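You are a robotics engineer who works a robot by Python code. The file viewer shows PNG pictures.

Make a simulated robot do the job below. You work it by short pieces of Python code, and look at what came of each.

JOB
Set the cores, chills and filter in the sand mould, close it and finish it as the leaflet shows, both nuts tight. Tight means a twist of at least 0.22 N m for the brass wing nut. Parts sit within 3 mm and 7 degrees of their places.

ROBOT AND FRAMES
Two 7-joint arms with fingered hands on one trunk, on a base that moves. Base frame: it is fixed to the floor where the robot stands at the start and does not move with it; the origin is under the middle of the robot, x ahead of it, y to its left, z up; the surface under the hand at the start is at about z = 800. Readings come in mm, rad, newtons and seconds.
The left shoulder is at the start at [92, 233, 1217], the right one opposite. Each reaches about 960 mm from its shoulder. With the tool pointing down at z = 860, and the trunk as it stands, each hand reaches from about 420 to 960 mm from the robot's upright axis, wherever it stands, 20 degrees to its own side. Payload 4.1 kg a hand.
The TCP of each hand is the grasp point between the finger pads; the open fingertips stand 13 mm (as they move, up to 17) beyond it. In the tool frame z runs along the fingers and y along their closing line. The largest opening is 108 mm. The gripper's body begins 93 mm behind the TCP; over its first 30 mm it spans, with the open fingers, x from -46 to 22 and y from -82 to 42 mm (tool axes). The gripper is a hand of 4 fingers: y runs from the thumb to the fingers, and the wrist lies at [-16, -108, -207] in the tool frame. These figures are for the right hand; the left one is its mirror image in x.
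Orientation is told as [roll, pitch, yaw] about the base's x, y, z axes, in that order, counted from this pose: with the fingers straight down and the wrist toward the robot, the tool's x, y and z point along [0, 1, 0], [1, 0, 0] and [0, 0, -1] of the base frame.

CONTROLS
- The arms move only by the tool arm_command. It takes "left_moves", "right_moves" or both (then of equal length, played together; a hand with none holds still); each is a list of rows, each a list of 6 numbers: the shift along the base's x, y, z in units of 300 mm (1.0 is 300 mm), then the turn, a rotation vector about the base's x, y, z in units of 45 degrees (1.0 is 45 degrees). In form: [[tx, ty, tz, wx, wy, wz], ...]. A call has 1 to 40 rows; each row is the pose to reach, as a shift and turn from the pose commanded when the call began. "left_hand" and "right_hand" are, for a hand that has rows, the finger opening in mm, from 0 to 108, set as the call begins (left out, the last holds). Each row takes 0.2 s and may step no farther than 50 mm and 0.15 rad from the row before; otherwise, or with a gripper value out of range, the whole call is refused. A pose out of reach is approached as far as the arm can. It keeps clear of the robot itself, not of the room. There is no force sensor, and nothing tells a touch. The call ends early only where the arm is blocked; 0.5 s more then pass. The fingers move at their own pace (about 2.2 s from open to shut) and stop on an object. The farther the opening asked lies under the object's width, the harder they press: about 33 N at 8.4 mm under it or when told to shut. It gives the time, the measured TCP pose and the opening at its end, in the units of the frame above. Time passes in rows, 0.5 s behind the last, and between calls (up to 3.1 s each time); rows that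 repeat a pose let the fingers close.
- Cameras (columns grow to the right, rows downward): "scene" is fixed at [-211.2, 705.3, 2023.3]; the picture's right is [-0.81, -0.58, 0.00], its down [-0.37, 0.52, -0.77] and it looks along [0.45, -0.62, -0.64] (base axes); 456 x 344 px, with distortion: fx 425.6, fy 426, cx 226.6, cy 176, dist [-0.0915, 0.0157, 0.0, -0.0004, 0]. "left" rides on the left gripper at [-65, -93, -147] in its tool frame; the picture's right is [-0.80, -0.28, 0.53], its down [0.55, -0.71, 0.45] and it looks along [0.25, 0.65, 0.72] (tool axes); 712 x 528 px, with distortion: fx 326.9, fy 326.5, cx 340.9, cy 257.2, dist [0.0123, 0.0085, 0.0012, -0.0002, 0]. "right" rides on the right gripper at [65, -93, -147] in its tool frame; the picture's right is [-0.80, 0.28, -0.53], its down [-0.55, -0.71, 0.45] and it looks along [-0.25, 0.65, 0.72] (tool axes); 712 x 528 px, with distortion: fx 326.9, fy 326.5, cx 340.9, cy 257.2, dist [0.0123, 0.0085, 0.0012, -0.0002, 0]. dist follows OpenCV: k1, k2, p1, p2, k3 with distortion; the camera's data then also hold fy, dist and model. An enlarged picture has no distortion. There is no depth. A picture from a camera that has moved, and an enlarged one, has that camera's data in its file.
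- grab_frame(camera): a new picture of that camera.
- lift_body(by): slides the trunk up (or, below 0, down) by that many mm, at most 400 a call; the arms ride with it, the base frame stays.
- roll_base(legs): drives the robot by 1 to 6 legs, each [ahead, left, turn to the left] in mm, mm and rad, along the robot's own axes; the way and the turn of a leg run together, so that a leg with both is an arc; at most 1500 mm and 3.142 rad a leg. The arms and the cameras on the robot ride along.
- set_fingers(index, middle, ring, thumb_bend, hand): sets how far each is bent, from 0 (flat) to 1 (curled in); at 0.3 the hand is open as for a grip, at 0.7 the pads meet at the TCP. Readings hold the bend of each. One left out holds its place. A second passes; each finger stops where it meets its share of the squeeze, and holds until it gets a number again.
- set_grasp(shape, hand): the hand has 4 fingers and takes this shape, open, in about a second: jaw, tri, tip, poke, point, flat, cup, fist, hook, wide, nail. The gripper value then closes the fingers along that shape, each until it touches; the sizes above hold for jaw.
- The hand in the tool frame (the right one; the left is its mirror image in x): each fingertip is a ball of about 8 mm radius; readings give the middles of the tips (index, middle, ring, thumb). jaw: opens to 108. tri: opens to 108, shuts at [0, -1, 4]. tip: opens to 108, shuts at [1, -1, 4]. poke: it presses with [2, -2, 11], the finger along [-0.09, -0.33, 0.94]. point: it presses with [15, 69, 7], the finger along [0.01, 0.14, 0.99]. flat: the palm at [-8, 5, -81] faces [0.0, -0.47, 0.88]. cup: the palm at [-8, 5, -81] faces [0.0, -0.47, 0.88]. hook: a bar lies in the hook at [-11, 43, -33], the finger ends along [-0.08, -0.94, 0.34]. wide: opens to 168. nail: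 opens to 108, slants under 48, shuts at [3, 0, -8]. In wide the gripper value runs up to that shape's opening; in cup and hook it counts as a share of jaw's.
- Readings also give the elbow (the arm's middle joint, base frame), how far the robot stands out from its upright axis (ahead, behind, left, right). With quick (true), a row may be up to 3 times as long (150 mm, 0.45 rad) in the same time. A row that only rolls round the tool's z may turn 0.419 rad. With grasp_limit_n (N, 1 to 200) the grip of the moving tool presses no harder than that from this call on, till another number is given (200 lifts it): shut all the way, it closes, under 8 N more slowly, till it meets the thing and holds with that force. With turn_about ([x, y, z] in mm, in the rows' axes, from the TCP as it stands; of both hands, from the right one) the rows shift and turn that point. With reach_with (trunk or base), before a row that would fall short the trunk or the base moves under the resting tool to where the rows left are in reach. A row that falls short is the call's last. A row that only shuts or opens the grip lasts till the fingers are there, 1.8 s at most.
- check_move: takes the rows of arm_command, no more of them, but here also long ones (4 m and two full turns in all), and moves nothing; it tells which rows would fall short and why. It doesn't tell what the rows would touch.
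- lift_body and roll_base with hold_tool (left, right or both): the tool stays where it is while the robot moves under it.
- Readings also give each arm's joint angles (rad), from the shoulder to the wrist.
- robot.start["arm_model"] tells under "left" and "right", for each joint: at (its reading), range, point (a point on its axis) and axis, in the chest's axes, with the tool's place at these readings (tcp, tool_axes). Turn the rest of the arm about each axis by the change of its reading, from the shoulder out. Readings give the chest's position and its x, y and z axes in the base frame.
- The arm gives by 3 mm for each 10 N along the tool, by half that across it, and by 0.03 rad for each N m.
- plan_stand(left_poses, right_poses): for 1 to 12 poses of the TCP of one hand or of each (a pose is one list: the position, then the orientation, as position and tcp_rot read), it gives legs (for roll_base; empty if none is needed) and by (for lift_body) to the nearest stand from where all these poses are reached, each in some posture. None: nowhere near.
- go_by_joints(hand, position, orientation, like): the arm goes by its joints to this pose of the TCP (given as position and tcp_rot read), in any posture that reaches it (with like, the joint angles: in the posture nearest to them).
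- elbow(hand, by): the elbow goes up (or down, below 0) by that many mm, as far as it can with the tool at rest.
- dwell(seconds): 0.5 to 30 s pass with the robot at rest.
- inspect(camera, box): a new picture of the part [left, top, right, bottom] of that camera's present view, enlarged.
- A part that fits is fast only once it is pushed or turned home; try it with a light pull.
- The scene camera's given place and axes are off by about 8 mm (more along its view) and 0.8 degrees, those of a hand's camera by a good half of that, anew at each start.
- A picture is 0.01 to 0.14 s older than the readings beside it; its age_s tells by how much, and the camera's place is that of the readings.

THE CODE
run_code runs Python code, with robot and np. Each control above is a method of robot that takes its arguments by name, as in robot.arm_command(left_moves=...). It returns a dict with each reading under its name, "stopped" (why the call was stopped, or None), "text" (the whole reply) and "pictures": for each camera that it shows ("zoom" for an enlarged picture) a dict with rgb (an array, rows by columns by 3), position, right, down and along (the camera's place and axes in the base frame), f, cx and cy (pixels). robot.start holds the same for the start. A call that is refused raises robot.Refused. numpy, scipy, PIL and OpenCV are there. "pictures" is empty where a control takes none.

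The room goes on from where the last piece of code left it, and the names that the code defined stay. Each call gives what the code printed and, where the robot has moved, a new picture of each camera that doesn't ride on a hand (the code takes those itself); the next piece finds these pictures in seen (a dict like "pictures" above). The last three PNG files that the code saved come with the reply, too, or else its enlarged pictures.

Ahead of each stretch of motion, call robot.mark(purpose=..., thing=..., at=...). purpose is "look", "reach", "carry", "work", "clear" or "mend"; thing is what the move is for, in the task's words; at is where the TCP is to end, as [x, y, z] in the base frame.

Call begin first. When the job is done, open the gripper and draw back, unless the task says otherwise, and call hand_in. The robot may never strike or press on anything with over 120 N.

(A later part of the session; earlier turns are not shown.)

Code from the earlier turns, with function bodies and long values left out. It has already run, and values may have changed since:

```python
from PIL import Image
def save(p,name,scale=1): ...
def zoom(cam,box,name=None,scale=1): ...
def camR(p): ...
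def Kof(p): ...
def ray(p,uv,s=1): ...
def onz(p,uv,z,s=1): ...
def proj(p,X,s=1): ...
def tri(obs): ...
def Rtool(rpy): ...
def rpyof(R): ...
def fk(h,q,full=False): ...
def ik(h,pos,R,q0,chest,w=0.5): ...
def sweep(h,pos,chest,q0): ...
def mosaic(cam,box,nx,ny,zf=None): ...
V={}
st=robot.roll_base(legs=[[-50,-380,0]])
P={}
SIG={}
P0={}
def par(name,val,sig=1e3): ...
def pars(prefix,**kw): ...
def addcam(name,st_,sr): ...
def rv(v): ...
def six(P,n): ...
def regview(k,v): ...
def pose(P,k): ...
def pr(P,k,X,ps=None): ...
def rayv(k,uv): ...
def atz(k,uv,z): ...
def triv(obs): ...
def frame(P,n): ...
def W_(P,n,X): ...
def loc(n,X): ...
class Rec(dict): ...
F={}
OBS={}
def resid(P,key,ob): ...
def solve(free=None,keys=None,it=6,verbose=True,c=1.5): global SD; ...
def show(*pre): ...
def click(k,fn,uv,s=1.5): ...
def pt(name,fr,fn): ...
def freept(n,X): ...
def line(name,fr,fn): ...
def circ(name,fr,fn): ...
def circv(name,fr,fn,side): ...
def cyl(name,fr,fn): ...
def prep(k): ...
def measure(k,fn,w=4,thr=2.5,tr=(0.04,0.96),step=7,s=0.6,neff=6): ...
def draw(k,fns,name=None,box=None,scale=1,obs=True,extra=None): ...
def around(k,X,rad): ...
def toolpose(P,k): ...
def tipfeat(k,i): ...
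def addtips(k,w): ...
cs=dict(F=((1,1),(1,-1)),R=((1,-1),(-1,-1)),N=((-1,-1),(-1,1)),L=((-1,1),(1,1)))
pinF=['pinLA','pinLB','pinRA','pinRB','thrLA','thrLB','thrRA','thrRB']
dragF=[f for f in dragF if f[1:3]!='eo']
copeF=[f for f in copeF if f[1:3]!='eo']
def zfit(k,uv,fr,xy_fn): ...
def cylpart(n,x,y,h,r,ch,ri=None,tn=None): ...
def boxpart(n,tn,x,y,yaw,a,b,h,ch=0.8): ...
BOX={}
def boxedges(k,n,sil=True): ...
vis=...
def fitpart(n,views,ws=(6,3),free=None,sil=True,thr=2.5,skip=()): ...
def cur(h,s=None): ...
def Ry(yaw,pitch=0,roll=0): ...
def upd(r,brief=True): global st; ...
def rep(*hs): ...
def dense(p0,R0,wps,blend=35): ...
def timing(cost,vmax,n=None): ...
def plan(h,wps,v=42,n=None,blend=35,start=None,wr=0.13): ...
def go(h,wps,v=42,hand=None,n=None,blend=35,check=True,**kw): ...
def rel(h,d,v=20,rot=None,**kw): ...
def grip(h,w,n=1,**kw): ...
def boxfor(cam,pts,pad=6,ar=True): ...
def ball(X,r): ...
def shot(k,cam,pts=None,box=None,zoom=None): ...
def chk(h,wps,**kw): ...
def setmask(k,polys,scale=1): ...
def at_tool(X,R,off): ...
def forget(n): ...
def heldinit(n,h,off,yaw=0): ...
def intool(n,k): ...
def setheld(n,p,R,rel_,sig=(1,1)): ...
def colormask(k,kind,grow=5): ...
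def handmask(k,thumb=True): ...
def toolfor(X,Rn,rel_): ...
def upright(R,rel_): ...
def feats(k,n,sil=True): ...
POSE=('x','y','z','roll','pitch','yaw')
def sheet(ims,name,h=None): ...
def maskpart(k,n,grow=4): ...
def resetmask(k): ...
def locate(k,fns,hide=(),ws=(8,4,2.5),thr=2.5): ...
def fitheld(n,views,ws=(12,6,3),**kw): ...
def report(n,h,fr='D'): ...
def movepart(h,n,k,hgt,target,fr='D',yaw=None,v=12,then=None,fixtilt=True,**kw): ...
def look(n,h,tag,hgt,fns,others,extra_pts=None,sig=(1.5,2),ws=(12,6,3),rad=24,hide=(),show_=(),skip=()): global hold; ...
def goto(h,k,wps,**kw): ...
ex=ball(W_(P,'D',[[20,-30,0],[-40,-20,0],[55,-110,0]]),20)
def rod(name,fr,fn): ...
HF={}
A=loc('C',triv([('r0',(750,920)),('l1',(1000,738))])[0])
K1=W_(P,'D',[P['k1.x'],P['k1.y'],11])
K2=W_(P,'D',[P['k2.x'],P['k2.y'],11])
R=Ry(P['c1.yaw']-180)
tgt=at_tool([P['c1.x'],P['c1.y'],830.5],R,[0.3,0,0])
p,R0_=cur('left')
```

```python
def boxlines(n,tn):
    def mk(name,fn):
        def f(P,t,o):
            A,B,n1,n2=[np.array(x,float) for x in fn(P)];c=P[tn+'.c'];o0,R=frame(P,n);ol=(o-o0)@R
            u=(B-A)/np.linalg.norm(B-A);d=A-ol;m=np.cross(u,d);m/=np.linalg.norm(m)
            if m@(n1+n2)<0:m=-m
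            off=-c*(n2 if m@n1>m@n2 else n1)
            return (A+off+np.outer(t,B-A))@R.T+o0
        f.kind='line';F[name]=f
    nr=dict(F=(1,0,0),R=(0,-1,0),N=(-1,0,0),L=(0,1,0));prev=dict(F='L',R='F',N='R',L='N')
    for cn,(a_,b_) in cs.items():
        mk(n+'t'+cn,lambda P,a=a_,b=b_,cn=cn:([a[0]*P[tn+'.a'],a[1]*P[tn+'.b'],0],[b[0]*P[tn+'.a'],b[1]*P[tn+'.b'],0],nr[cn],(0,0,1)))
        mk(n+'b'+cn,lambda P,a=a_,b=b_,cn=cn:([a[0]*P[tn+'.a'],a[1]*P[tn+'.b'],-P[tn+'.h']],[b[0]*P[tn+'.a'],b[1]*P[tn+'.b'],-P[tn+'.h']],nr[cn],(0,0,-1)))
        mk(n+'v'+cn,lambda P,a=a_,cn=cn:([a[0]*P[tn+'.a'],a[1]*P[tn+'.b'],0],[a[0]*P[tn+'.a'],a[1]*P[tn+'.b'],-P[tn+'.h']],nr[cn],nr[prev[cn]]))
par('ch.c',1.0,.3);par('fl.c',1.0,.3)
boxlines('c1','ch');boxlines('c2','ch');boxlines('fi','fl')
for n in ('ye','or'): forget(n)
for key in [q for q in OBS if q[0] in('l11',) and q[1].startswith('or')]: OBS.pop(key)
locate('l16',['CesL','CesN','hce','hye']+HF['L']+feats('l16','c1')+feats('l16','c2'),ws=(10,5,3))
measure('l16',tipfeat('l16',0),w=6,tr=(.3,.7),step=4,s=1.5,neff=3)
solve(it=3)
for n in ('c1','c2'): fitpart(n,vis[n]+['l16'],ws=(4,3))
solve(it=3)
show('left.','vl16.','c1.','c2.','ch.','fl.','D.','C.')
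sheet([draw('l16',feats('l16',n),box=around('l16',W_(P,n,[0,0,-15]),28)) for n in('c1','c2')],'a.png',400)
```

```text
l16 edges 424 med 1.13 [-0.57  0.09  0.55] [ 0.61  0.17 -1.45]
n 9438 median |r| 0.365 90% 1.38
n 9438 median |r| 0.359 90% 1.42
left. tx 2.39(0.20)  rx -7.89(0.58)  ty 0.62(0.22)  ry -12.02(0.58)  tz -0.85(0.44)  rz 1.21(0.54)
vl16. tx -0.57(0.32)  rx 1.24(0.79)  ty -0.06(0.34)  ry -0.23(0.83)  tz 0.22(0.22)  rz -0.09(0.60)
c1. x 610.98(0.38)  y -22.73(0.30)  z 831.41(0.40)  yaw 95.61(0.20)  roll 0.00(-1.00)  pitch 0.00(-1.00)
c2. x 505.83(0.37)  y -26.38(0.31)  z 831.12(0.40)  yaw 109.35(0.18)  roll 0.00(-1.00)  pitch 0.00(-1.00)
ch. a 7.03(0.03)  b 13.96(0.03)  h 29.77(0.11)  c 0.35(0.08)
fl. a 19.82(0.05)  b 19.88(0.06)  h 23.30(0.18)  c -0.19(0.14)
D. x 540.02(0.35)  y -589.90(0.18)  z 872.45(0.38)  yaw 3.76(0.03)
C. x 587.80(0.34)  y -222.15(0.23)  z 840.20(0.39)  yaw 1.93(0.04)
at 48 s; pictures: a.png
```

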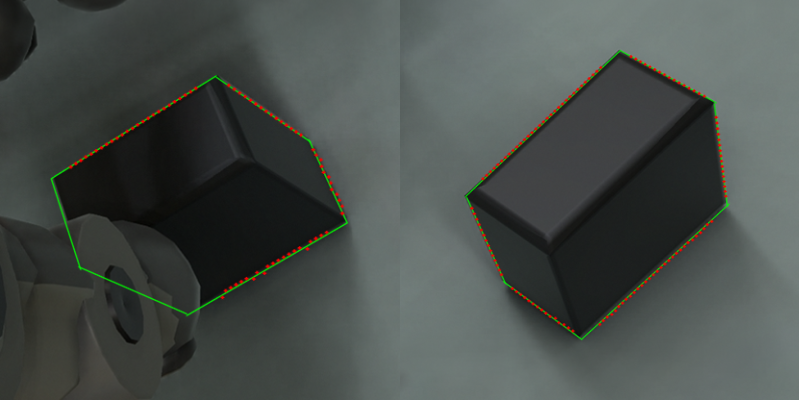

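```python
R=Ry(P['c1.yaw']-180);tgt=at_tool([P['c1.x'],P['c1.y'],830.0],R,[0.3,0,0])
goto('left','l16',[(tgt+[0,0,14],R),(tgt,R)],v=15,blend=5,check=False);rep('left')
def peek(h,k,fns,pts,n=None,ws=(10,5,3),scale=.6):
    shot(k,h,pts=pts,zoom=4);locate(k,fns,ws=ws)
    if n: print(n,'in tool',intool(n,k)[0],'yaw',np.degrees(np.arctan2(*intool(n,k)[1][[0,1],0])))
    draw(k,fns,'a.png',scale=scale)
peek('left','l17',['CesL','hce']+HF['L'][4:]+feats('l16','c1')+feats('l16','c2'),np.vstack([ball(W_(P,'c1',[0,0,-15]),25),ball(W_(P,'c2',[0,0,-15]),20),ball(W_(P,'C',[-20,130,0]),20)]),'c1')
```

```text
left joints allow a turn about the tool's z of: [0.524, -0.524]
left [612.1 -21.1 831.1] [  0.    -0.11 -84.28] w 25.2 tips [[-10.2, 22.2, 4.6], [10.4, 19.5, 3.2], [26.7, -7.4, -59.9], [0.9, -21.0, 4.5]] bend [0.59, 0.61, 0.95, 0.61] q [ 0.94  0.93 -1.18  1.08  2.12 -1.05 -1.45]
l17 edges 251 med 0.59 [-0.11  0.45  1.19] [1.31 0.87 0.41]
c1 in tool [-1.38  1.23  0.12] yaw 179.79983973326532
at 49 s; pictures: scene, a.png
```

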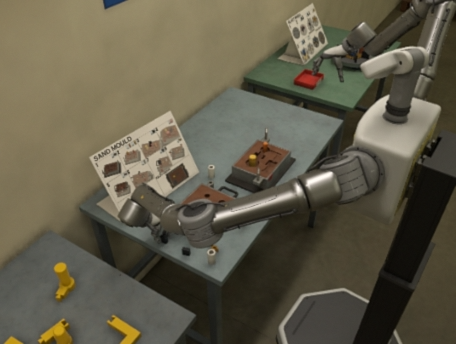

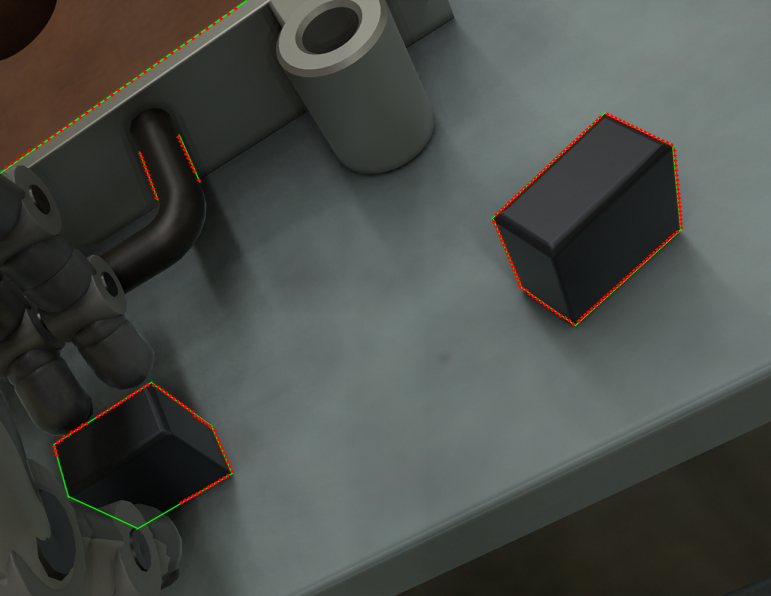

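```python
p,R=cur('left')
rel('left',R@np.array([-1.7,1.0,1.4]),v=6,check=False)
grip('left',11.2,grasp_limit_n=12);rep('left')
robot.mark(purpose='carry',thing='chill',at=K1.tolist())
rel('left',[0,0,50],v=22,check=False);rep('left')
for q in ('ch.a','ch.b','ch.h','ch.c'): P0[q]=P[q];SIG[q]=0.03
p,R=cur('left');Rrel=R.T@rv([0,0,np.radians(np.degrees(rpyof(R)[2])+180)])
hold=(np.array([0.3,-0.5,-1.2]),Rrel)
setheld('c1',p,R,hold,sig=(1.5,3));X=W_(P,'c1',[[0,0,-3],[0,0,-30]])
shot('l18','left',pts=ball(X,20),zoom=4.5);shot('s18','scene',pts=ball(X,30));resetmask('l18')
fitheld('c1',['l18'],ws=(14,8,4));hold=intool('c1','l18');print(hold);show('c1.')
sheet([draw(k,feats(k,'c1')) for k in ('l18','s18')],'b.png',500)
```

```text
left joints allow a turn about the tool's z of: [0.698, -0.524]
left joints allow a turn about the tool's z of: [0.698, -0.524]
left [609.9 -22.4 828. ] [ -0.17   0.06 -84.28] w 12.2 tips [[-9.0, 13.5, 3.7], [8.7, 13.9, 3.8], [26.8, -8.4, -61.6], [-0.2, -12.4, 2.6]] bend [0.66, 0.66, 0.96, 0.66] q [ 0.94  0.94 -1.18  1.09  2.11 -1.04 -1.44]
left joints allow a turn about the tool's z of: [1.92, -0.524]
left [612.6 -23.5 878. ] [ -0.17   0.06 -84.28] w 12.8 tips [[-9.0, 13.5, 3.7], [10.1, 14.1, 4.3], [27.2, -7.2, -65.9], [0.9, -14.0, 3.0]] bend [0.66, 0.65, 0.99, 0.65] q [ 0.99  1.03 -1.2   1.23  2.12 -1.04 -1.35]
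c1 edges 46 med 0.19
(array([ 1.88,  0.9 , -0.01]), array([[ 0.02, -1.  ,  0.01],
       [-1.  , -0.02,  0.01],
       [-0.01, -0.01, -1.  ]]))
c1. x 611.77(0.66)  y -23.81(0.83)  z 879.75(1.19)  yaw 94.73(0.59)  roll 0.30(1.39)  pitch 0.76(0.96)
at 53 s; pictures: scene, b.png
```

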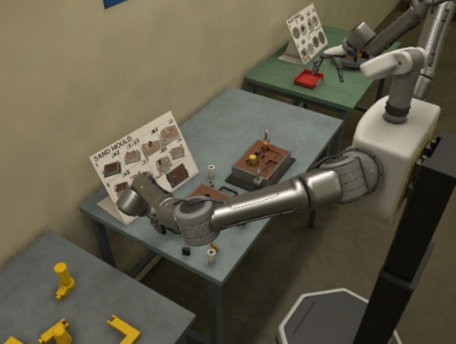

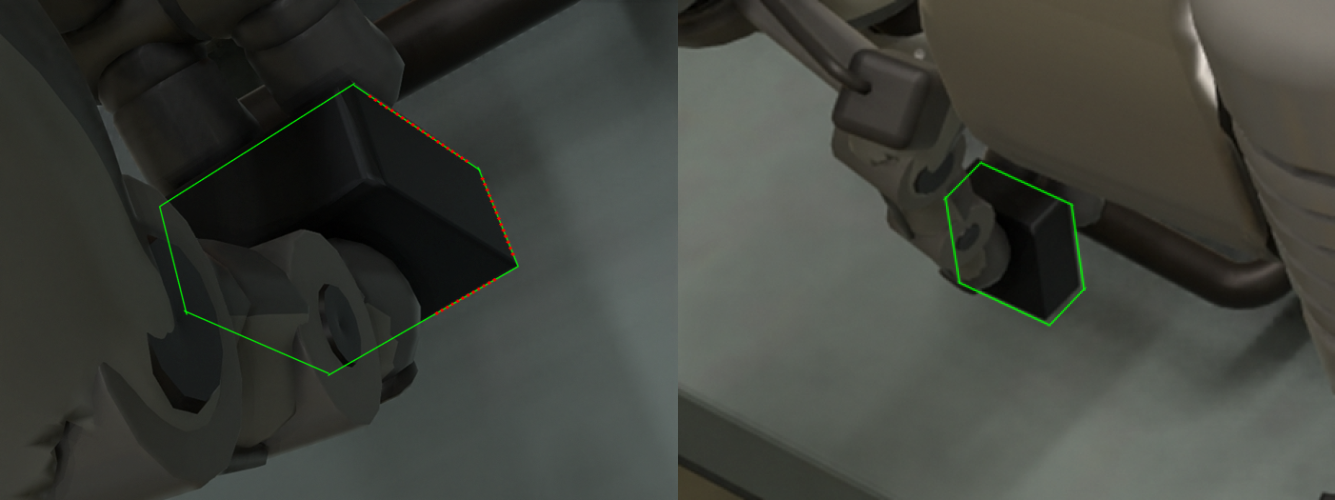

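```python
fitheld('c1',['l18','s18'],ws=(6,3));hold=intool('c1','l18');print(hold)
def placepose(n,hgt,target,yaw,fr='D'):
    Rn=rv([0,0,np.radians(P[fr+'.yaw']+yaw)]);top=W_(P,fr,target)+[0,0,hgt];return toolfor(top,Rn,hold)
tgt,R=placepose('c1',30,[P['k1.x'],P['k1.y'],6],180);print(tgt,np.degrees(rpyof(R)))
p,R0_=cur('left')
go('left',[(p+[0,-60,95],None),(tgt+[0,0,65],R),(tgt,R)],v=42,blend=55);rep('left')
ex=ball(W_(P,'D',[[20,-65,0],[-52,12,0],[0,-10,0]]),24)
dF=[f for f in dragF if f not in('pye','poe')]
look('c1','left','19',30,dF,['right'],extra_pts=ex,show_=['k1e'+c for c in 'FRNL'],rad=20,hide=['ye','or'],ws=(16,8,4,3));report('c1',30);print(P['k1.x'],P['k1.y'])
```

```text
c1 edges 108 med 0.28
(array([ 1.48,  0.06, -2.43]), array([[ 0.02, -1.  ,  0.02],
       [-1.  , -0.02,  0.02],
       [-0.02, -0.02, -1.  ]]))
[ 579.53 -598.7   905.98] [ 1.4  -1.25  4.91]
left joints allow a turn about the tool's z of: [1.222, -0.524]
left [ 576.5 -599.7  904.3] [ 1.83 -1.15  4.87] w 9.8 tips [[-10.9, 14.0, 4.7], [9.1, 13.9, 4.6], [26.7, -8.2, -62.1], [0.2, -15.1, 4.3]] bend [0.65, 0.66, 0.96, 0.66] q [ 1.31 -0.04 -1.57  1.22  0.64 -1.41  1.8 ]
l19 edges 162 med 0.34 [ 0.07  0.03 -0.56] [ 1.02 -0.81  0.47]
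r19 edges 169 med 0.37 [-0.21  0.01  0.16] [-0.06 -0.84  0.18]
c1 edges 78 med 0.57
in tool [ 1.58 -0.63 -1.18]
c1 top [ 35.59 -11.06  34.07] bottom [ 36.13 -10.69   4.08] tilt 0.77 -1.0 yaw -180.41 sd [np.float64(0.56), np.float64(0.41), np.float64(0.77), np.float64(0.37), np.float64(0.46), np.float64(0.44)]
38.82566827010966 -9.946307346736818
at 57 s; pictures: scene, b.png
```

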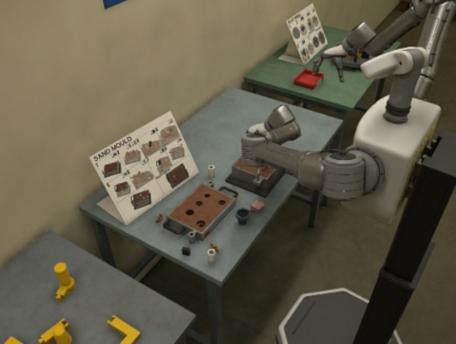

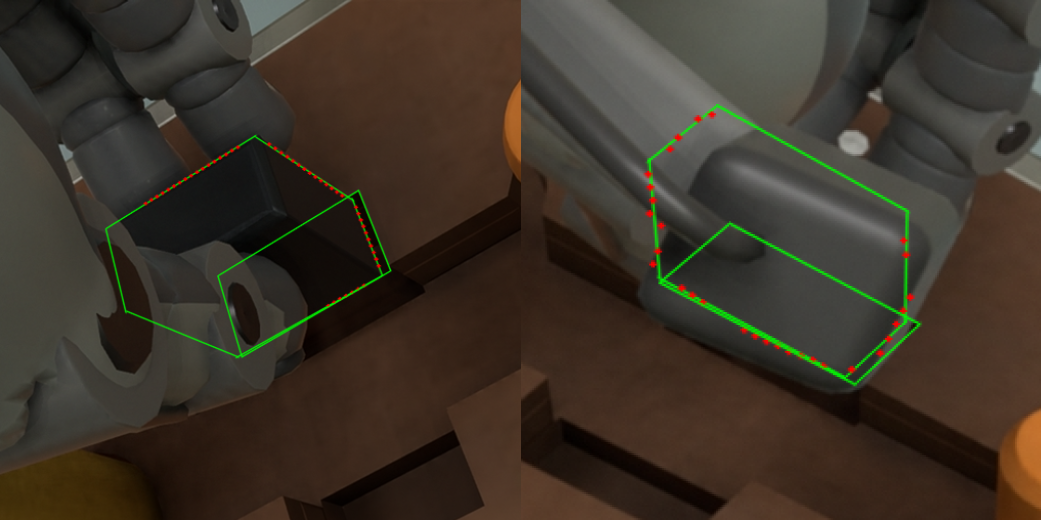

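```python
for key in [q for q in OBS if q[0]=='r19']: OBS.pop(key)
hold18=(np.array([1.48,0.06,-2.43]),hold[1])
shot('s19','scene',pts=ball(W_(P,'c1',[0,0,-15]),40))
def fit1(n,k,hold_,sz=0.4,more=(),ws=(10,5,3),thr=1.5,skip=()):
    setheld(n,*toolpose(P,k),hold_,sig=(1.5,1.5));SIG[n+'.z']=sz
    fitheld(n,[k]+list(more),ws=ws,thr=thr,skip=skip);r=intool(n,k);print('in tool',r[0]);return r
hold=fit1('c1','l19',hold18);report('c1',30)
def bright(im,g=0.6): return (255*(im/255.)**g).astype(np.uint8)
sheet([bright(draw('l19',feats('l19','c1')+['k1e'+c for c in 'FRNL'],box=around('l19',W_(P,'c1',[0,0,-20]),30),scale=1.5)),draw('s19',feats('s19','c1'))],'b.png',560)
```

```text
c1 edges 48 med 0.24
in tool [ 1.1  -1.4  -2.27]
c1 top [ 34.81 -11.6   35.14] bottom [ 35.69 -11.08   5.16] tilt 1.11 -1.61 yaw -180.56 sd [np.float64(0.29), np.float64(0.23), np.float64(0.38), np.float64(0.38), np.float64(0.33), np.float64(0.55)]
at 57 s; pictures: b.png
```

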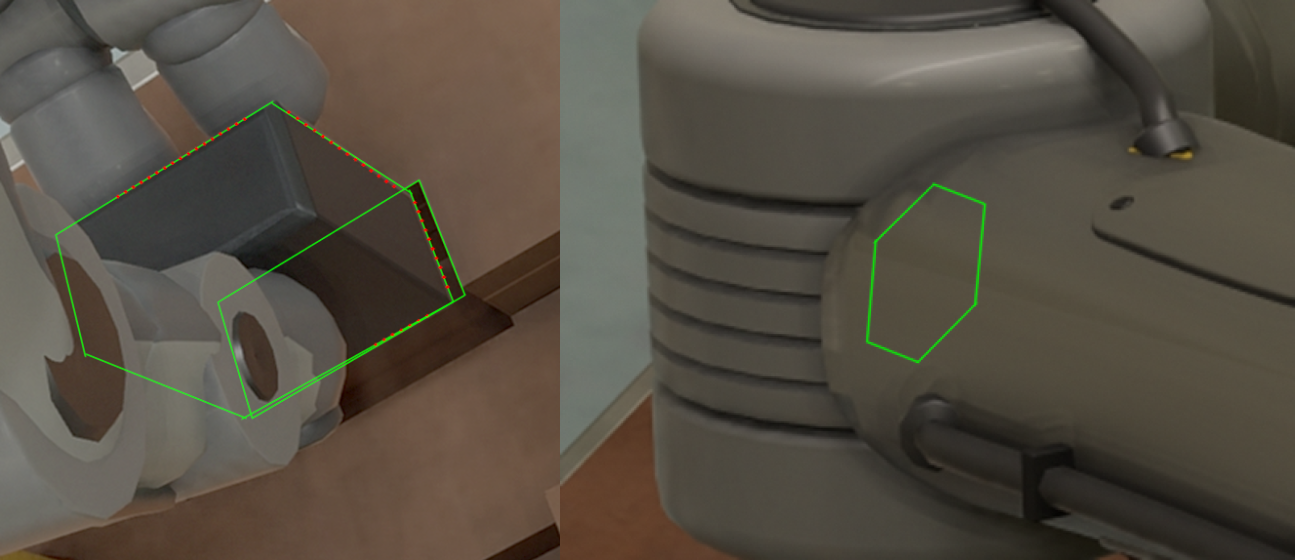

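```python
movepart('left','c1','l19',30,[P['k1.x']-0.3,P['k1.y'],1.8],yaw=180,v=8);rep('left')
def look1(n,h,k,hgt,fns,extra,hide,show_,sz=.4,rad=20,more=(),**kw):
    global hold
    setheld(n,*cur(h),hold);X=W_(P,n,[[0,0,-3],[0,0,-hgt-6]])
    shot(k,h,pts=np.vstack([ball(X,rad),extra]),zoom=4.5);locate(k,fns,[n]+list(hide))
    hold=fit1(n,k,hold,sz,more,**kw)
    Image.fromarray(bright(draw(k,feats(k,n)+show_,box=around(k,W_(P,n,[0,0,-hgt*.65]),rad*1.6),scale=1.3))).save('b.png')
look1('c1','left','l20',30,dF,ex,['ye','or'],['k1e'+c for c in 'FRNL']);report('c1',30)
```

```text
shift [ 3.54  1.86 -3.37] turn [-1.12  1.61  0.56]
left joints allow a turn about the tool's z of: [1.222, -0.524]
left [ 581.2 -596.2  903.7] [0.8  0.34 5.16] w 9.8 tips [[-10.9, 14.0, 4.7], [9.1, 13.9, 4.6], [26.7, -8.2, -62.1], [0.2, -15.1, 4.3]] bend [0.65, 0.66, 0.96, 0.66] q [ 1.36 -0.03 -1.63  1.22  0.72 -1.34  1.85]
l20 edges 206 med 0.45 [ 0.42 -0.52 -0.59] [-1.58  0.39  0.82]
c1 edges 72 med 0.21
in tool [ 1.01 -1.36 -2.2 ]
c1 top [39.21 -8.57 32.93] bottom [38.91 -8.41  2.94] tilt 0.26 0.59 yaw -180.06 sd [np.float64(0.27), np.float64(0.2), np.float64(0.38), np.float64(0.27), np.float64(0.27), np.float64(0.39)]
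at 59 s; pictures: scene, b.png
```

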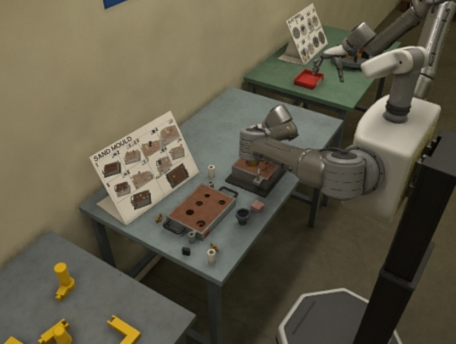

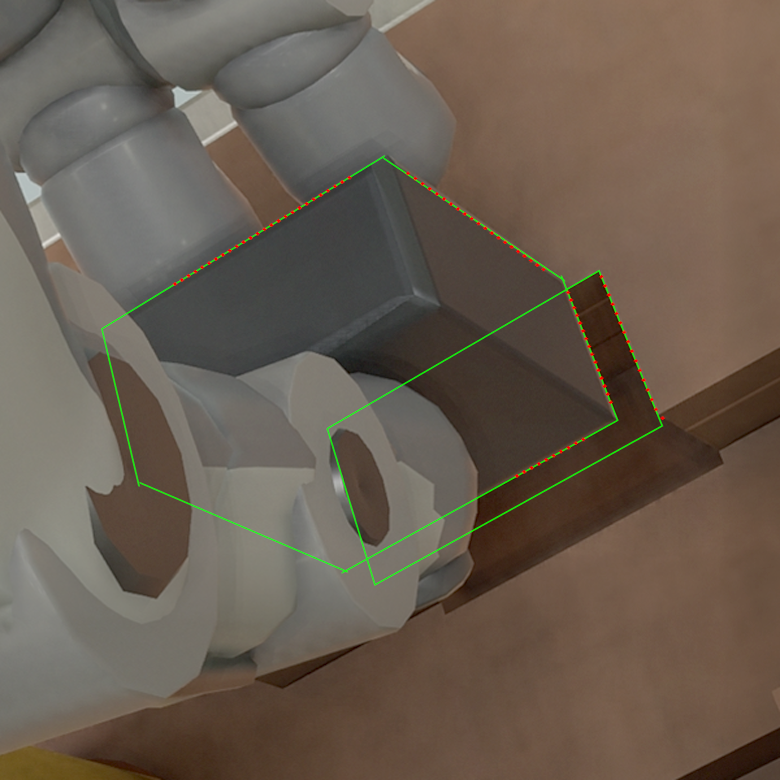

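```python
rel('left',[-0.3,-1.4,-1.8],v=4,check=False);rep('left')
look1('c1','left','l21',30,dF,ex,['ye','or'],['k1e'+c for c in 'FRNL']);report('c1',30)
```

```text
left joints allow a turn about the tool's z of: [1.222, -0.524]
left [ 579.4 -596.7  900. ] [0.63 0.34 5.27] w 9.8 tips [[-10.9, 14.0, 4.7], [9.1, 13.9, 4.6], [26.7, -8.2, -62.1], [0.2, -15.1, 4.3]] bend [0.65, 0.66, 0.96, 0.66] q [ 1.4  -0.03 -1.69  1.23  0.78 -1.31  1.9 ]
l21 edges 199 med 0.38 [ 0.48  0.95 -0.19] [-0.23 -0.69  1.81]
c1 edges 71 med 0.22
in tool [ 1.02 -1.29 -2.09]
c1 top [37.94 -9.34 30.77] bottom [37.84 -9.68  0.78] tilt -0.65 0.15 yaw -180.12 sd [np.float64(0.27), np.float64(0.2), np.float64(0.38), np.float64(0.27), np.float64(0.27), np.float64(0.38)]
at 60 s; pictures: scene, b.png
```

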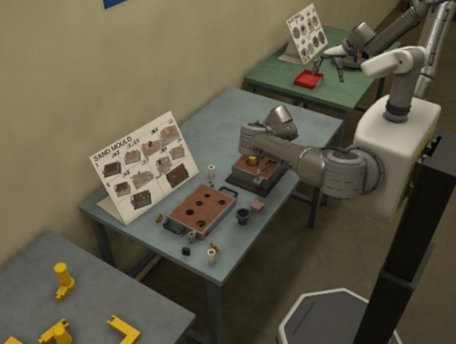

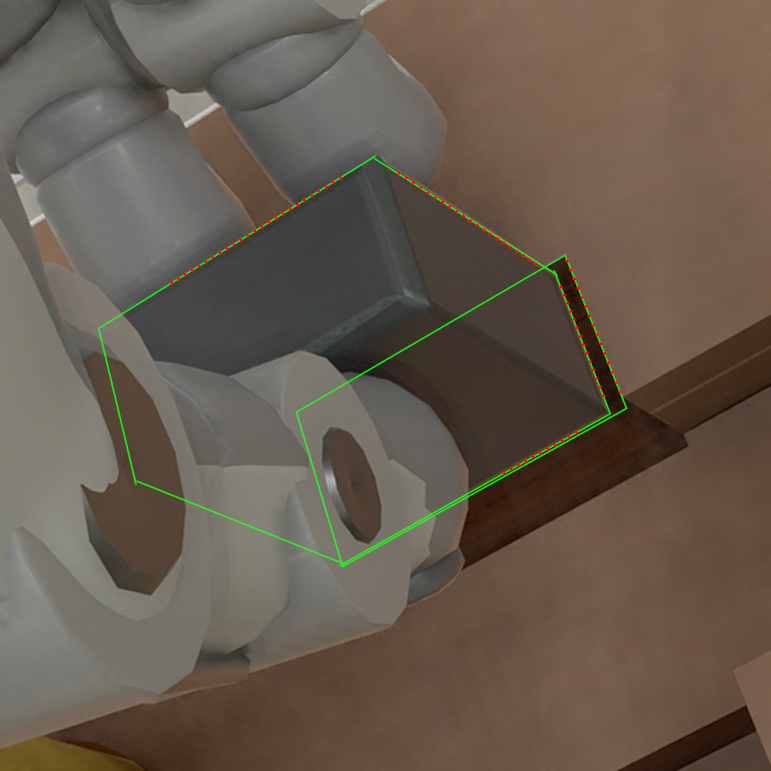

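```python
p,R=cur('left')
go('left',[(p+[0.3,-0.2,-4],R),(p+[1.2,-0.2,-10],R),(p+[1.2,-0.2,-16.3],R)],v=5,blend=2,check=False);rep('left')
look1('c1','left','l22',30,dF,ex,['ye','or'],['k1e'+c for c in 'FRNL'],sz=.6,skip=('bR','bN','vR'));report('c1',30)
```

```text
left joints allow a turn about the tool's z of: [1.222, -0.524]
left [ 580.4 -598.1  885.5] [0.86 0.4  5.27] w 9.8 tips [[-10.9, 14.0, 4.7], [9.1, 13.9, 4.6], [26.7, -8.2, -62.1], [0.2, -15.1, 4.3]] bend [0.65, 0.66, 0.96, 0.66] q [ 1.38 -0.05 -1.71  1.18  0.76 -1.28  1.89]
l22 edges 51 med 0.44 [-0.38  0.39  0.74] [ 0.07  0.29 -0.47]
c1 edges 48 med 0.18
in tool [ 1.01 -1.66 -2.06]
c1 top [ 37.72 -10.01  15.85] bottom [ 37.27 -10.07 -14.15] tilt -0.16 0.84 yaw -179.78 sd [np.float64(0.39), np.float64(0.28), np.float64(0.55), np.float64(0.62), np.float64(0.35), np.float64(0.55)]
at 61 s; pictures: scene, b.png
```

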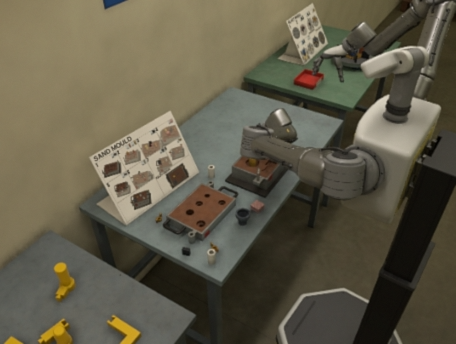

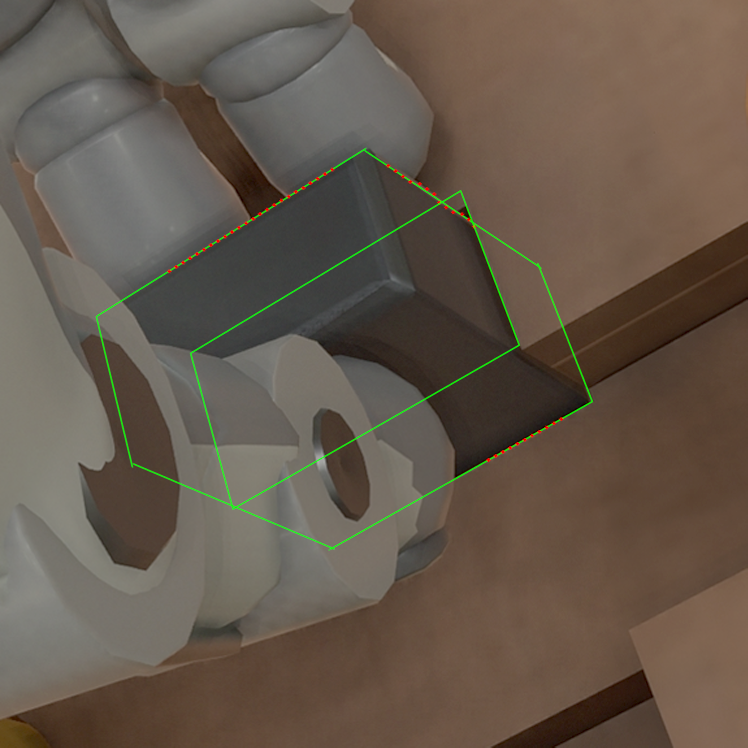

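```python
shot('l23','left',pts=np.vstack([ball(W_(P,'c1',[0,0,-15]),22),ball(W_(P,'D',[[20,-65,0],[-52,12,0],[60,-100,0],[-40,-60,0]]),28)]),zoom=3.6)
locate('l23',dF,['c1','ye','or'],ws=(16,8,4,2.5),thr=1.8)
hold=fit1('c1','l23',hold,.6,skip=('bR','bN','vR','bF','bL'));report('c1',30)
Image.fromarray(bright(draw('l23',dF+feats('l23','c1'),scale=.7),.75)).save('b.png')
```

```text
l23 edges 219 med 0.45 [0.85 0.39 0.45] [ 1.08 -1.58 -0.26]
c1 edges 27 med 0.15
in tool [ 1.02 -1.59 -2.07]
c1 top [39.28 -9.94 15.8 ] bottom [ 38.53  -9.52 -14.18] tilt 0.71 1.49 yaw -179.18 sd [np.float64(0.39), np.float64(0.29), np.float64(0.57), np.float64(0.9), np.float64(1.26), np.float64(0.8)]
at 61 s; pictures: b.png
```

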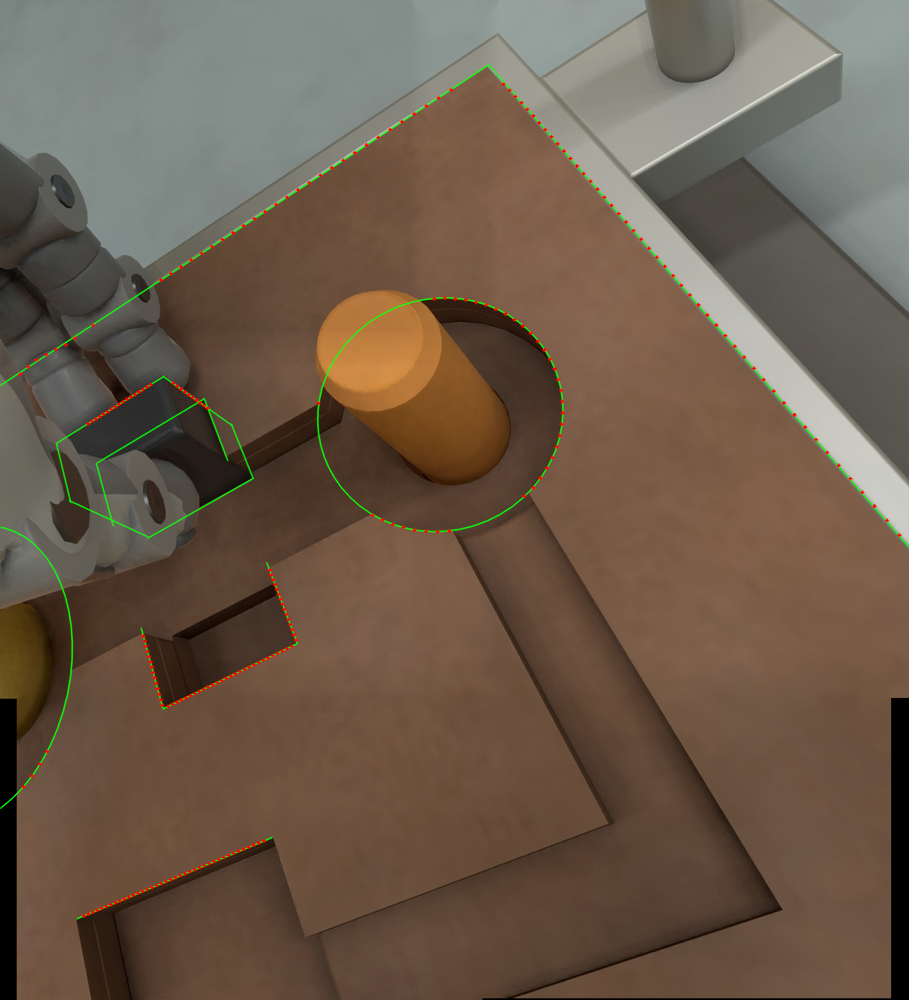

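```python
rel('left',[0,0,-1.4],v=3,check=False)
robot.mark(purpose='clear',thing='chill',at=[580,-598,945])
grip('left',24)
rel('left',[0,0,50],v=22,check=False);rep('left')
shot('l24','left',pts=np.vstack([ball(W_(P,'D',[[39,-10,0],[20,-65,0],[-52,12,0],[60,-100,0]]),28)]),zoom=3.6)
shot('r24','right',pts=np.vstack([ball(W_(P,'D',[[39,-10,0],[20,-65,0],[20,50,15],[-52,12,0]]),35)]),zoom=4)
def seat(n,x,y,z,yaw=None,fr='D',sig=(1,1.5)):
    X=W_(P,fr,[x,y,z]);forget(n)
    for a,v_ in zip(POSE,list(X)+[0,0]+([P[fr+'.yaw']+yaw] if yaw is not None else [])): P[n+'.'+a]=P0[n+'.'+a]=v_;SIG[n+'.'+a]=sig[0] if a in 'xyz' else sig[1]
seat('c1',P['k1.x'],P['k1.y'],11.7,180,sig=(1.5,1));seat('ye',P['hy.x'],P['hy.y'],33);seat('or',P['ho.x'],P['ho.y'],33)
for k in ('l24','r24'): locate(k,dF,['c1','ye','or'],ws=(12,6,3),thr=1.8)
fitheld('c1',['l24','r24'],ws=(10,5,3),skip=('bR','bN','bF','bL','vR','vN','vL','vF'));report('c1',30)
sheet([bright(draw(k,feats(k,'c1'),box=around(k,W_(P,'c1',[0,0,-10]),35))) for k in('l24','r24')],'b.png',450)
```

```text
left joints allow a turn about the tool's z of: [1.222, -0.524]
left joints allow a turn about the tool's z of: [1.222, -0.524]
left joints allow a turn about the tool's z of: [1.222, -0.698]
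left [ 580.  -597.9  935.2] [0.74 0.29 5.33] w 25.5 tips [[-9.8, 19.3, 4.7], [8.6, 20.4, 5.6], [27.6, -8.1, -59.8], [1.1, -22.0, 2.8]] bend [0.61, 0.61, 0.95, 0.6] q [ 1.45  0.   -1.65  1.29  0.8  -1.35  1.89]
l24 edges 180 med 0.19 [ 0.36  0.77 -0.82] [ 0.76 -0.32  0.63]
r24 edges 240 med 0.33 [-0.29 -0.45  0.37] [ 0.02 -0.54  0.09]
c1 edges 30 med 0.25
c1 top [ 37.87 -10.24  12.3 ] bottom [ 37.83 -10.21 -17.7 ] tilt 0.07 0.08 yaw 179.59 sd [np.float64(0.47), np.float64(0.48), np.float64(0.94), np.float64(0.9), np.float64(0.98), np.float64(0.61)]
at 65 s; pictures: scene, b.png
```

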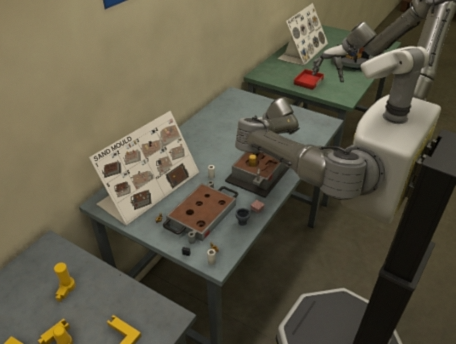

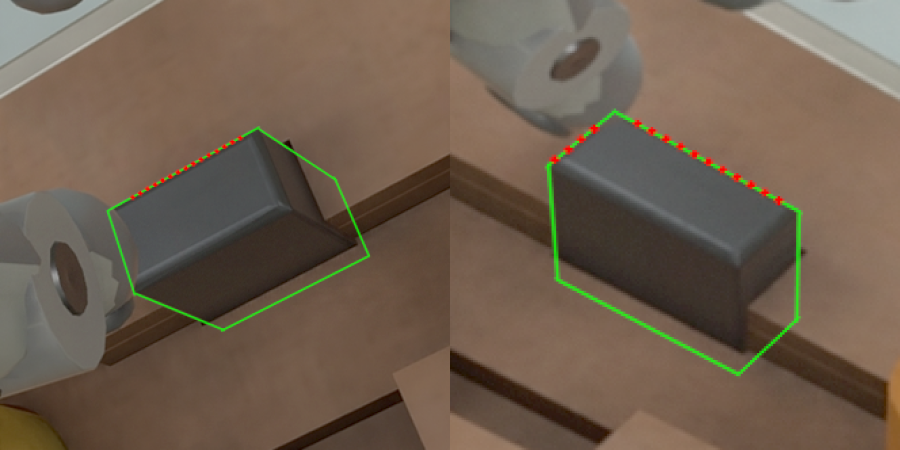

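```python
R=Ry(P['c2.yaw']-180);tgt=at_tool([P['c2.x'],P['c2.y'],830.0],R,[0.3,0,0])
p,R0_=cur('left')
robot.mark(purpose='reach',thing='chill',at=tgt.tolist())
go('left',[(p+[0,25,35],None),(tgt+[0,-30,110],R),(tgt+[0,0,50],R),(tgt+[0,0,16],R)],v=45,blend=45,hand=27);rep('left');print(st['left_elbow'])
for q in ('c2.roll','c2.pitch'): SIG[q]=0
peek('left','l25',feats('l16','c2')+['CesL','CesN','hce'],np.vstack([ball(W_(P,'c2',[0,0,-15]),25),ball(W_(P,'C',[-60,100,0]),25),ball([437,-106,815],30)]),'c2')
```

```text
left joints allow a turn about the tool's z of: [4.887, -3.142]
left [508.8 -25.8 844.2] [ -0.29  -0.06 -70.42] w 26.9 tips [[-9.8, 21.6, 4.4], [9.4, 21.2, 4.0], [27.6, -8.1, -59.8], [0.6, -21.9, 2.9]] bend [0.59, 0.6, 0.95, 0.6] q [ 1.34  1.2  -2.33  1.6   0.31  0.4   0.81]
[286.0, 148.7, 1319.4]
l25 edges 160 med 0.77 [0.32 0.74 0.36] [1.68 0.47 0.69]
c2 in tool [-2.44 -0.75 14.21] yaw 179.8116172892687
at 70 s; pictures: scene, a.png
```

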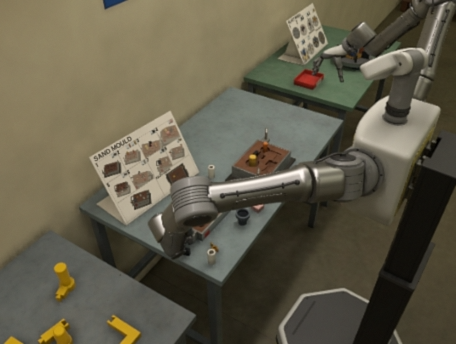

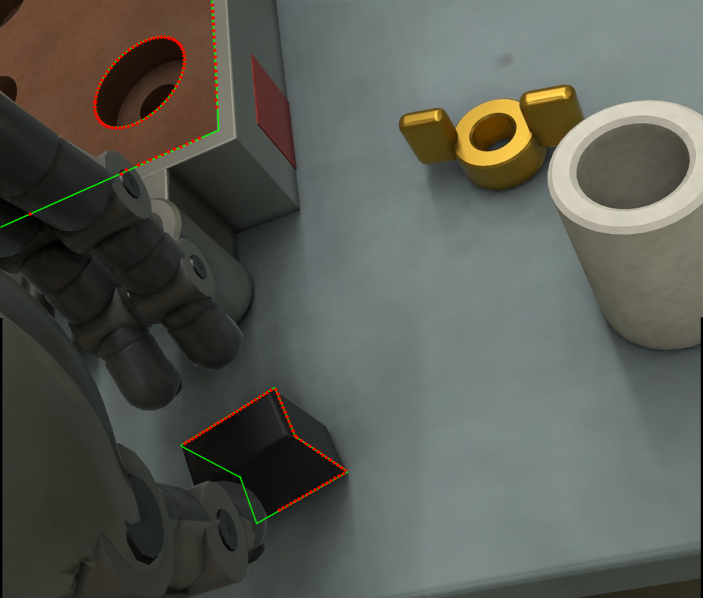

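```python
p,R=cur('left');d=R@np.array([-2.4,-0.75,15.5])
go('left',[(p+d*[1,1,0.3],R),(p+d,R)],v=10,blend=3,check=False);rep('left')
peek('left','l26',feats('l25','c2')+['CesL','CesN','hce'],np.vstack([ball(W_(P,'c2',[0,0,-15]),25),ball(W_(P,'C',[-60,100,0]),25),ball([437,-106,815],30),ball([408,-51,830],30)]),'c2')
h0=intool('c2','l26');print(h0[0])
if abs(h0[0][0]-0.3)<2.2 and -3<h0[0][2]<0.5:
    grip('left',11.2,grasp_limit_n=12);rep('left')
    robot.mark(purpose='carry',thing='chill',at=K2.tolist())
    p,R0_=cur('left')
    hold=(np.array([h0[0][0],-0.8,h0[0][2]]),h0[1]);hz=h0[0][2]
    tgt,R=placepose('c2',30,[P['k2.x'],P['k2.y'],6],180);print(tgt,np.degrees(rpyof(R)))
    wps=[(p+[0,0,70],R0_),(p+[0,-80,140],None),(tgt+[0,0,70],R),(tgt,R)]
    print(robot.check_move(left_moves=plan('left',wps,blend=45).tolist())['text'])
```

```text
left joints allow a turn about the tool's z of: [4.887, -3.142]
left [504.5 -26.5 828.5] [ -0.29  -0.06 -70.53] w 26.9 tips [[-9.8, 21.6, 4.4], [9.4, 21.2, 4.0], [27.6, -8.1, -59.8], [0.6, -21.9, 2.9]] bend [0.59, 0.6, 0.95, 0.6] q [ 1.29  1.19 -2.29  1.58  0.32  0.39  0.78]
l26 edges 150 med 0.52 [-0.5  -0.35 -0.24] [-0.25  1.23  1.07]
c2 in tool [ 1.15 -0.28 -2.43] yaw 179.7679962656103
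[ 1.15 -0.28 -2.43]
left joints allow a turn about the tool's z of: [4.887, -3.142]
left [504.6 -26.7 828.6] [ -0.29  -0.06 -70.42] w 12.5 tips [[-10.1, 11.6, 3.2], [9.8, 12.1, 3.6], [27.1, -6.7, -65.8], [-0.2, -14.1, 1.3]] bend [0.67, 0.67, 0.99, 0.65] q [ 1.29  1.19 -2.29  1.58  0.32  0.39  0.78]
[ 543.26 -600.89  906.02] [-0.33 -0.06  4.  ]
every row is in reach
left fingertips at the last pose, as now bent (base frame): [[556.0, -610.0, 902.0], [554.0, -590.0, 902.0], [534.0, -574.0, 972.0], [529.0, -602.0, 904.0]]
at 73 s; pictures: scene, a.png
```

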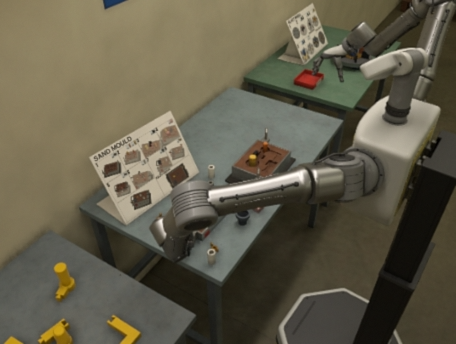

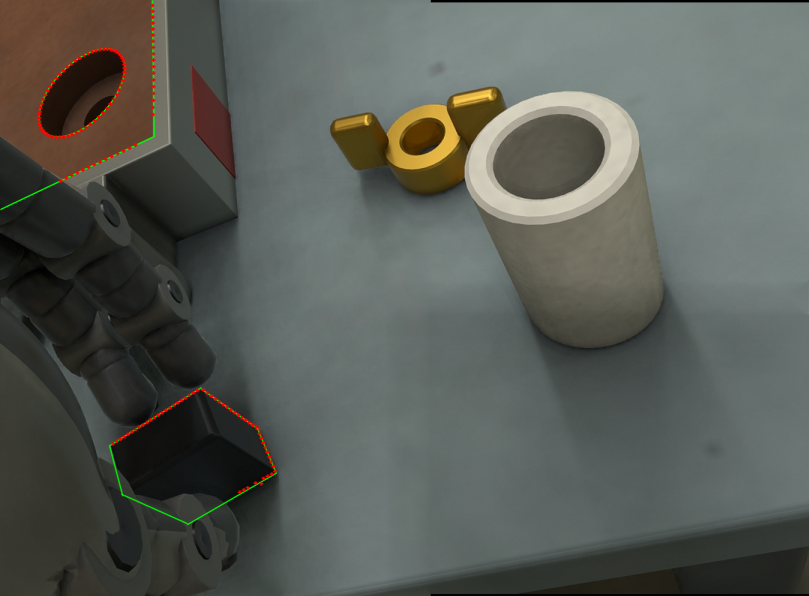

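```python
go('left',wps,v=42,blend=45);rep('left')
ex=ball(W_(P,'D',[[20,-65,0],[-52,12,0],[60,-100,0],[-40,-60,0]]),28)
hold18=hold
def look1(n,h,k,hgt,fns,extra,hide,show_,sz=.4,rad=20,more=(),lws=(16,8,4,2.5),**kw):
    global hold
    setheld(n,*cur(h),hold);X=W_(P,n,[[0,0,-3],[0,0,-hgt-6]])
    shot(k,h,pts=np.vstack([ball(X,rad),extra]),zoom=3.8);locate(k,fns,[n]+list(hide),ws=lws,thr=1.8)
    vs=[]
    for cam in more:
        kk=cam[0]+k[1:];shot(kk,cam,pts=ball(X,rad+20),zoom=5);vs.append(kk)
        if cam!='scene': locate(kk,fns,[n]+list(hide),thr=1.8)
    hold=fit1(n,k,hold,sz,**kw)
    sheet([bright(draw(q,feats(q,n)+show_,box=around(q,W_(P,n,[0,0,-hgt*.65]),rad*1.6),scale=1.3)) for q in [k]+vs],'b.png',560)
look1('c2','left','l27',30,dF,ex,['ye','or','c1'],['k2e'+c for c in 'FRNL'],more=['right','scene'],ws=(16,8,4,3));report('c2',30);print(P['k2.x'],P['k2.y'])
```

```text
left joints allow a turn about the tool's z of: [2.269, -0.873]
left [ 543.8 -600.1  906.2] [-0.29  0.29  3.61] w 10.7 tips [[-10.2, 11.6, 4.7], [9.2, 12.0, 4.4], [26.7, -7.7, -61.9], [0.2, -15.8, 3.9]] bend [0.66, 0.67, 0.96, 0.65] q [ 1.55 -0.   -1.85  1.4   0.88 -1.24  2.1 ]
l27 edges 251 med 0.29 [-0.18  0.14 -0.62] [0.4  0.34 0.67]
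r27 edges 83 med 0.29 [-0.04 -0.16  0.09] [-0.33 -0.19 -0.06]
c2 edges 36 med 1.46
in tool [ 2.04 -1.52 -2.61]
c2 top [ 1.56 -8.68 36.66] bottom [ -0.79 -10.48   6.8 ] tilt -3.73 4.24 yaw -178.02 sd [np.float64(0.3), np.float64(0.23), np.float64(0.39), np.float64(0.5), np.float64(0.94), np.float64(0.87)]
1.7071065107497883 -10.004934198202749
at 78 s; pictures: scene, b.png
```

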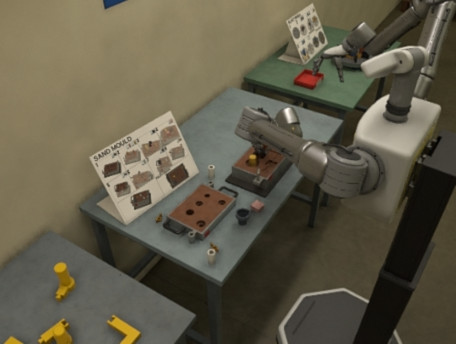

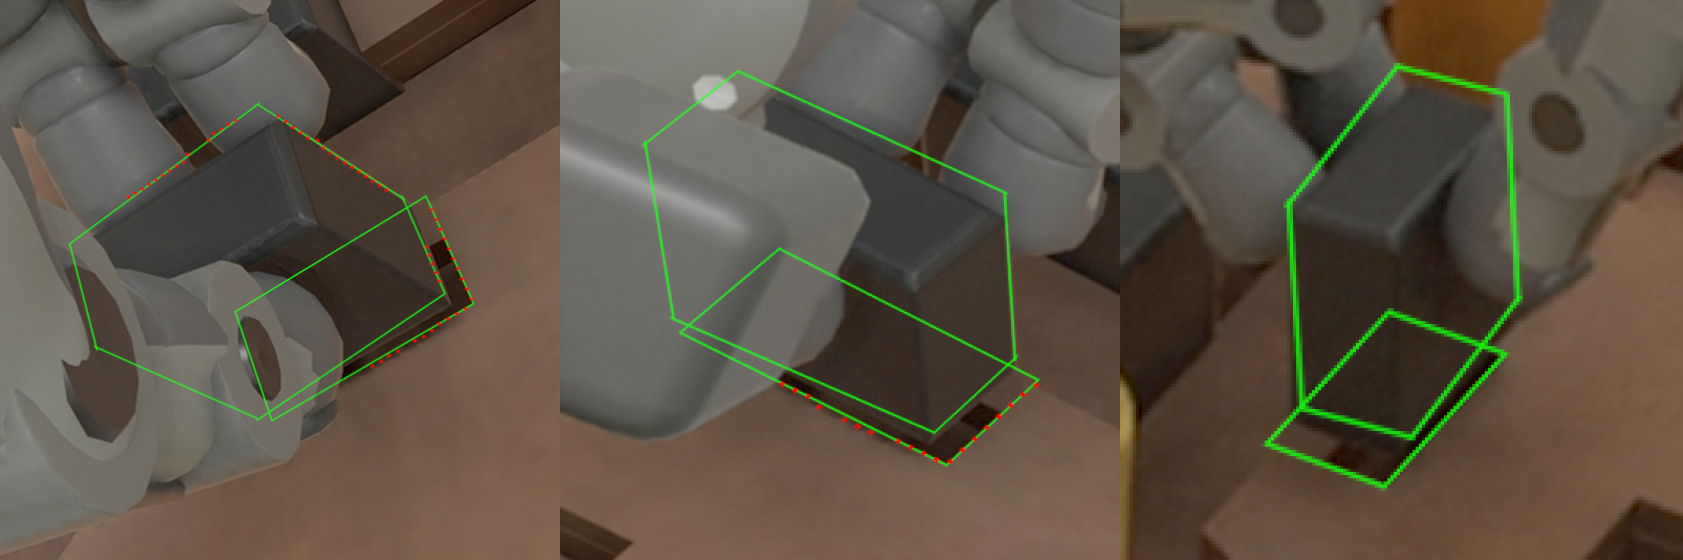

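```python
def sheet2uv(q,box,x,y,xoff,H):
    b=[int(max(0,v)) for v in box];hh=min(b[3],V[q]['rgb'].shape[0])-b[1];s=hh/H;return np.array([b[0]+(x-xoff+.5)*s-.5,b[1]+(y+.5)*s-.5])
bx={q:around(q,W_(P,'c2',[0,0,-19.5]),32) for q in ('l27','r27','s27')};xo=dict(l27=0,r27=560,s27=1120)
def corner(n,name,sx,sy,top):
    tn=BOX[n];F[n+'k'+name]=lambda P,t,o:W_(P,n,np.array([[sx*(P[tn+'.a']-.6),sy*(P[tn+'.b']-.6),-.6 if top else .6-P[tn+'.h']]]));return n+'k'+name
seat('c2',0.5,-9.8,34.7,180,sig=(3,4));keys=[]
for q,name,x,y in [('l27','tFR',273,120),('l27','tNR',305,222),('l27','bNR',451,303),('r27','tFR',1000,210),('r27','tNR',915,275),('r27','bNR',931,441),('s27','tFL',1292,218),('s27','tNL',1392,237),('s27','tNR',1497,112),('s27','tFR',1408,88),('s27','bNL',1398,447)]:
    fn=corner('c2',name,-1 if name[1]=='F' else 1,-1 if name[2]=='L' else 1,name[0]=='t');click(q,fn,sheet2uv(q,bx[q],x,y,xo[q],560),s=2 if q[0]=='l' else 1);keys.append((q,fn))
solve(free=lambda q:q.startswith('c2.'),keys=keys,it=4);report('c2',30)
for a in POSE: P0['c2.'+a]=P['c2.'+a];SIG['c2.'+a]=.4 if a in 'xyz' else 1
fitheld('c2',['l27','s27'],ws=(3,2.5),thr=1.2);report('c2',30);hold=intool('c2','l27');print(hold[0])
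sheet([bright(draw(q,feats(q,'c2')+['k2e'+c for c in 'FRNL'],box=bx[q],scale=1.3)) for q in bx],'b.png',450)
```

```text
n 22 median |r| 0.525 90% 1.84
c2 top [ 1.61 -8.95 34.42] bottom [ -1.05 -11.12   4.62] tilt -4.49 4.81 yaw 179.4 sd [np.float64(0.18), np.float64(0.12), np.float64(0.23), np.float64(0.46), np.float64(0.53), np.float64(0.64)]
c2 edges 102 med 0.96
c2 top [ 1.3  -8.96 34.22] bottom [ -0.25 -10.24   4.29] tilt -2.62 2.79 yaw 179.14 sd [np.float64(0.09), np.float64(0.13), np.float64(0.09), np.float64(0.37), np.float64(0.24), np.float64(0.36)]
[ 1.76 -1.77 -0.17]
at 78 s; pictures: b.png
```

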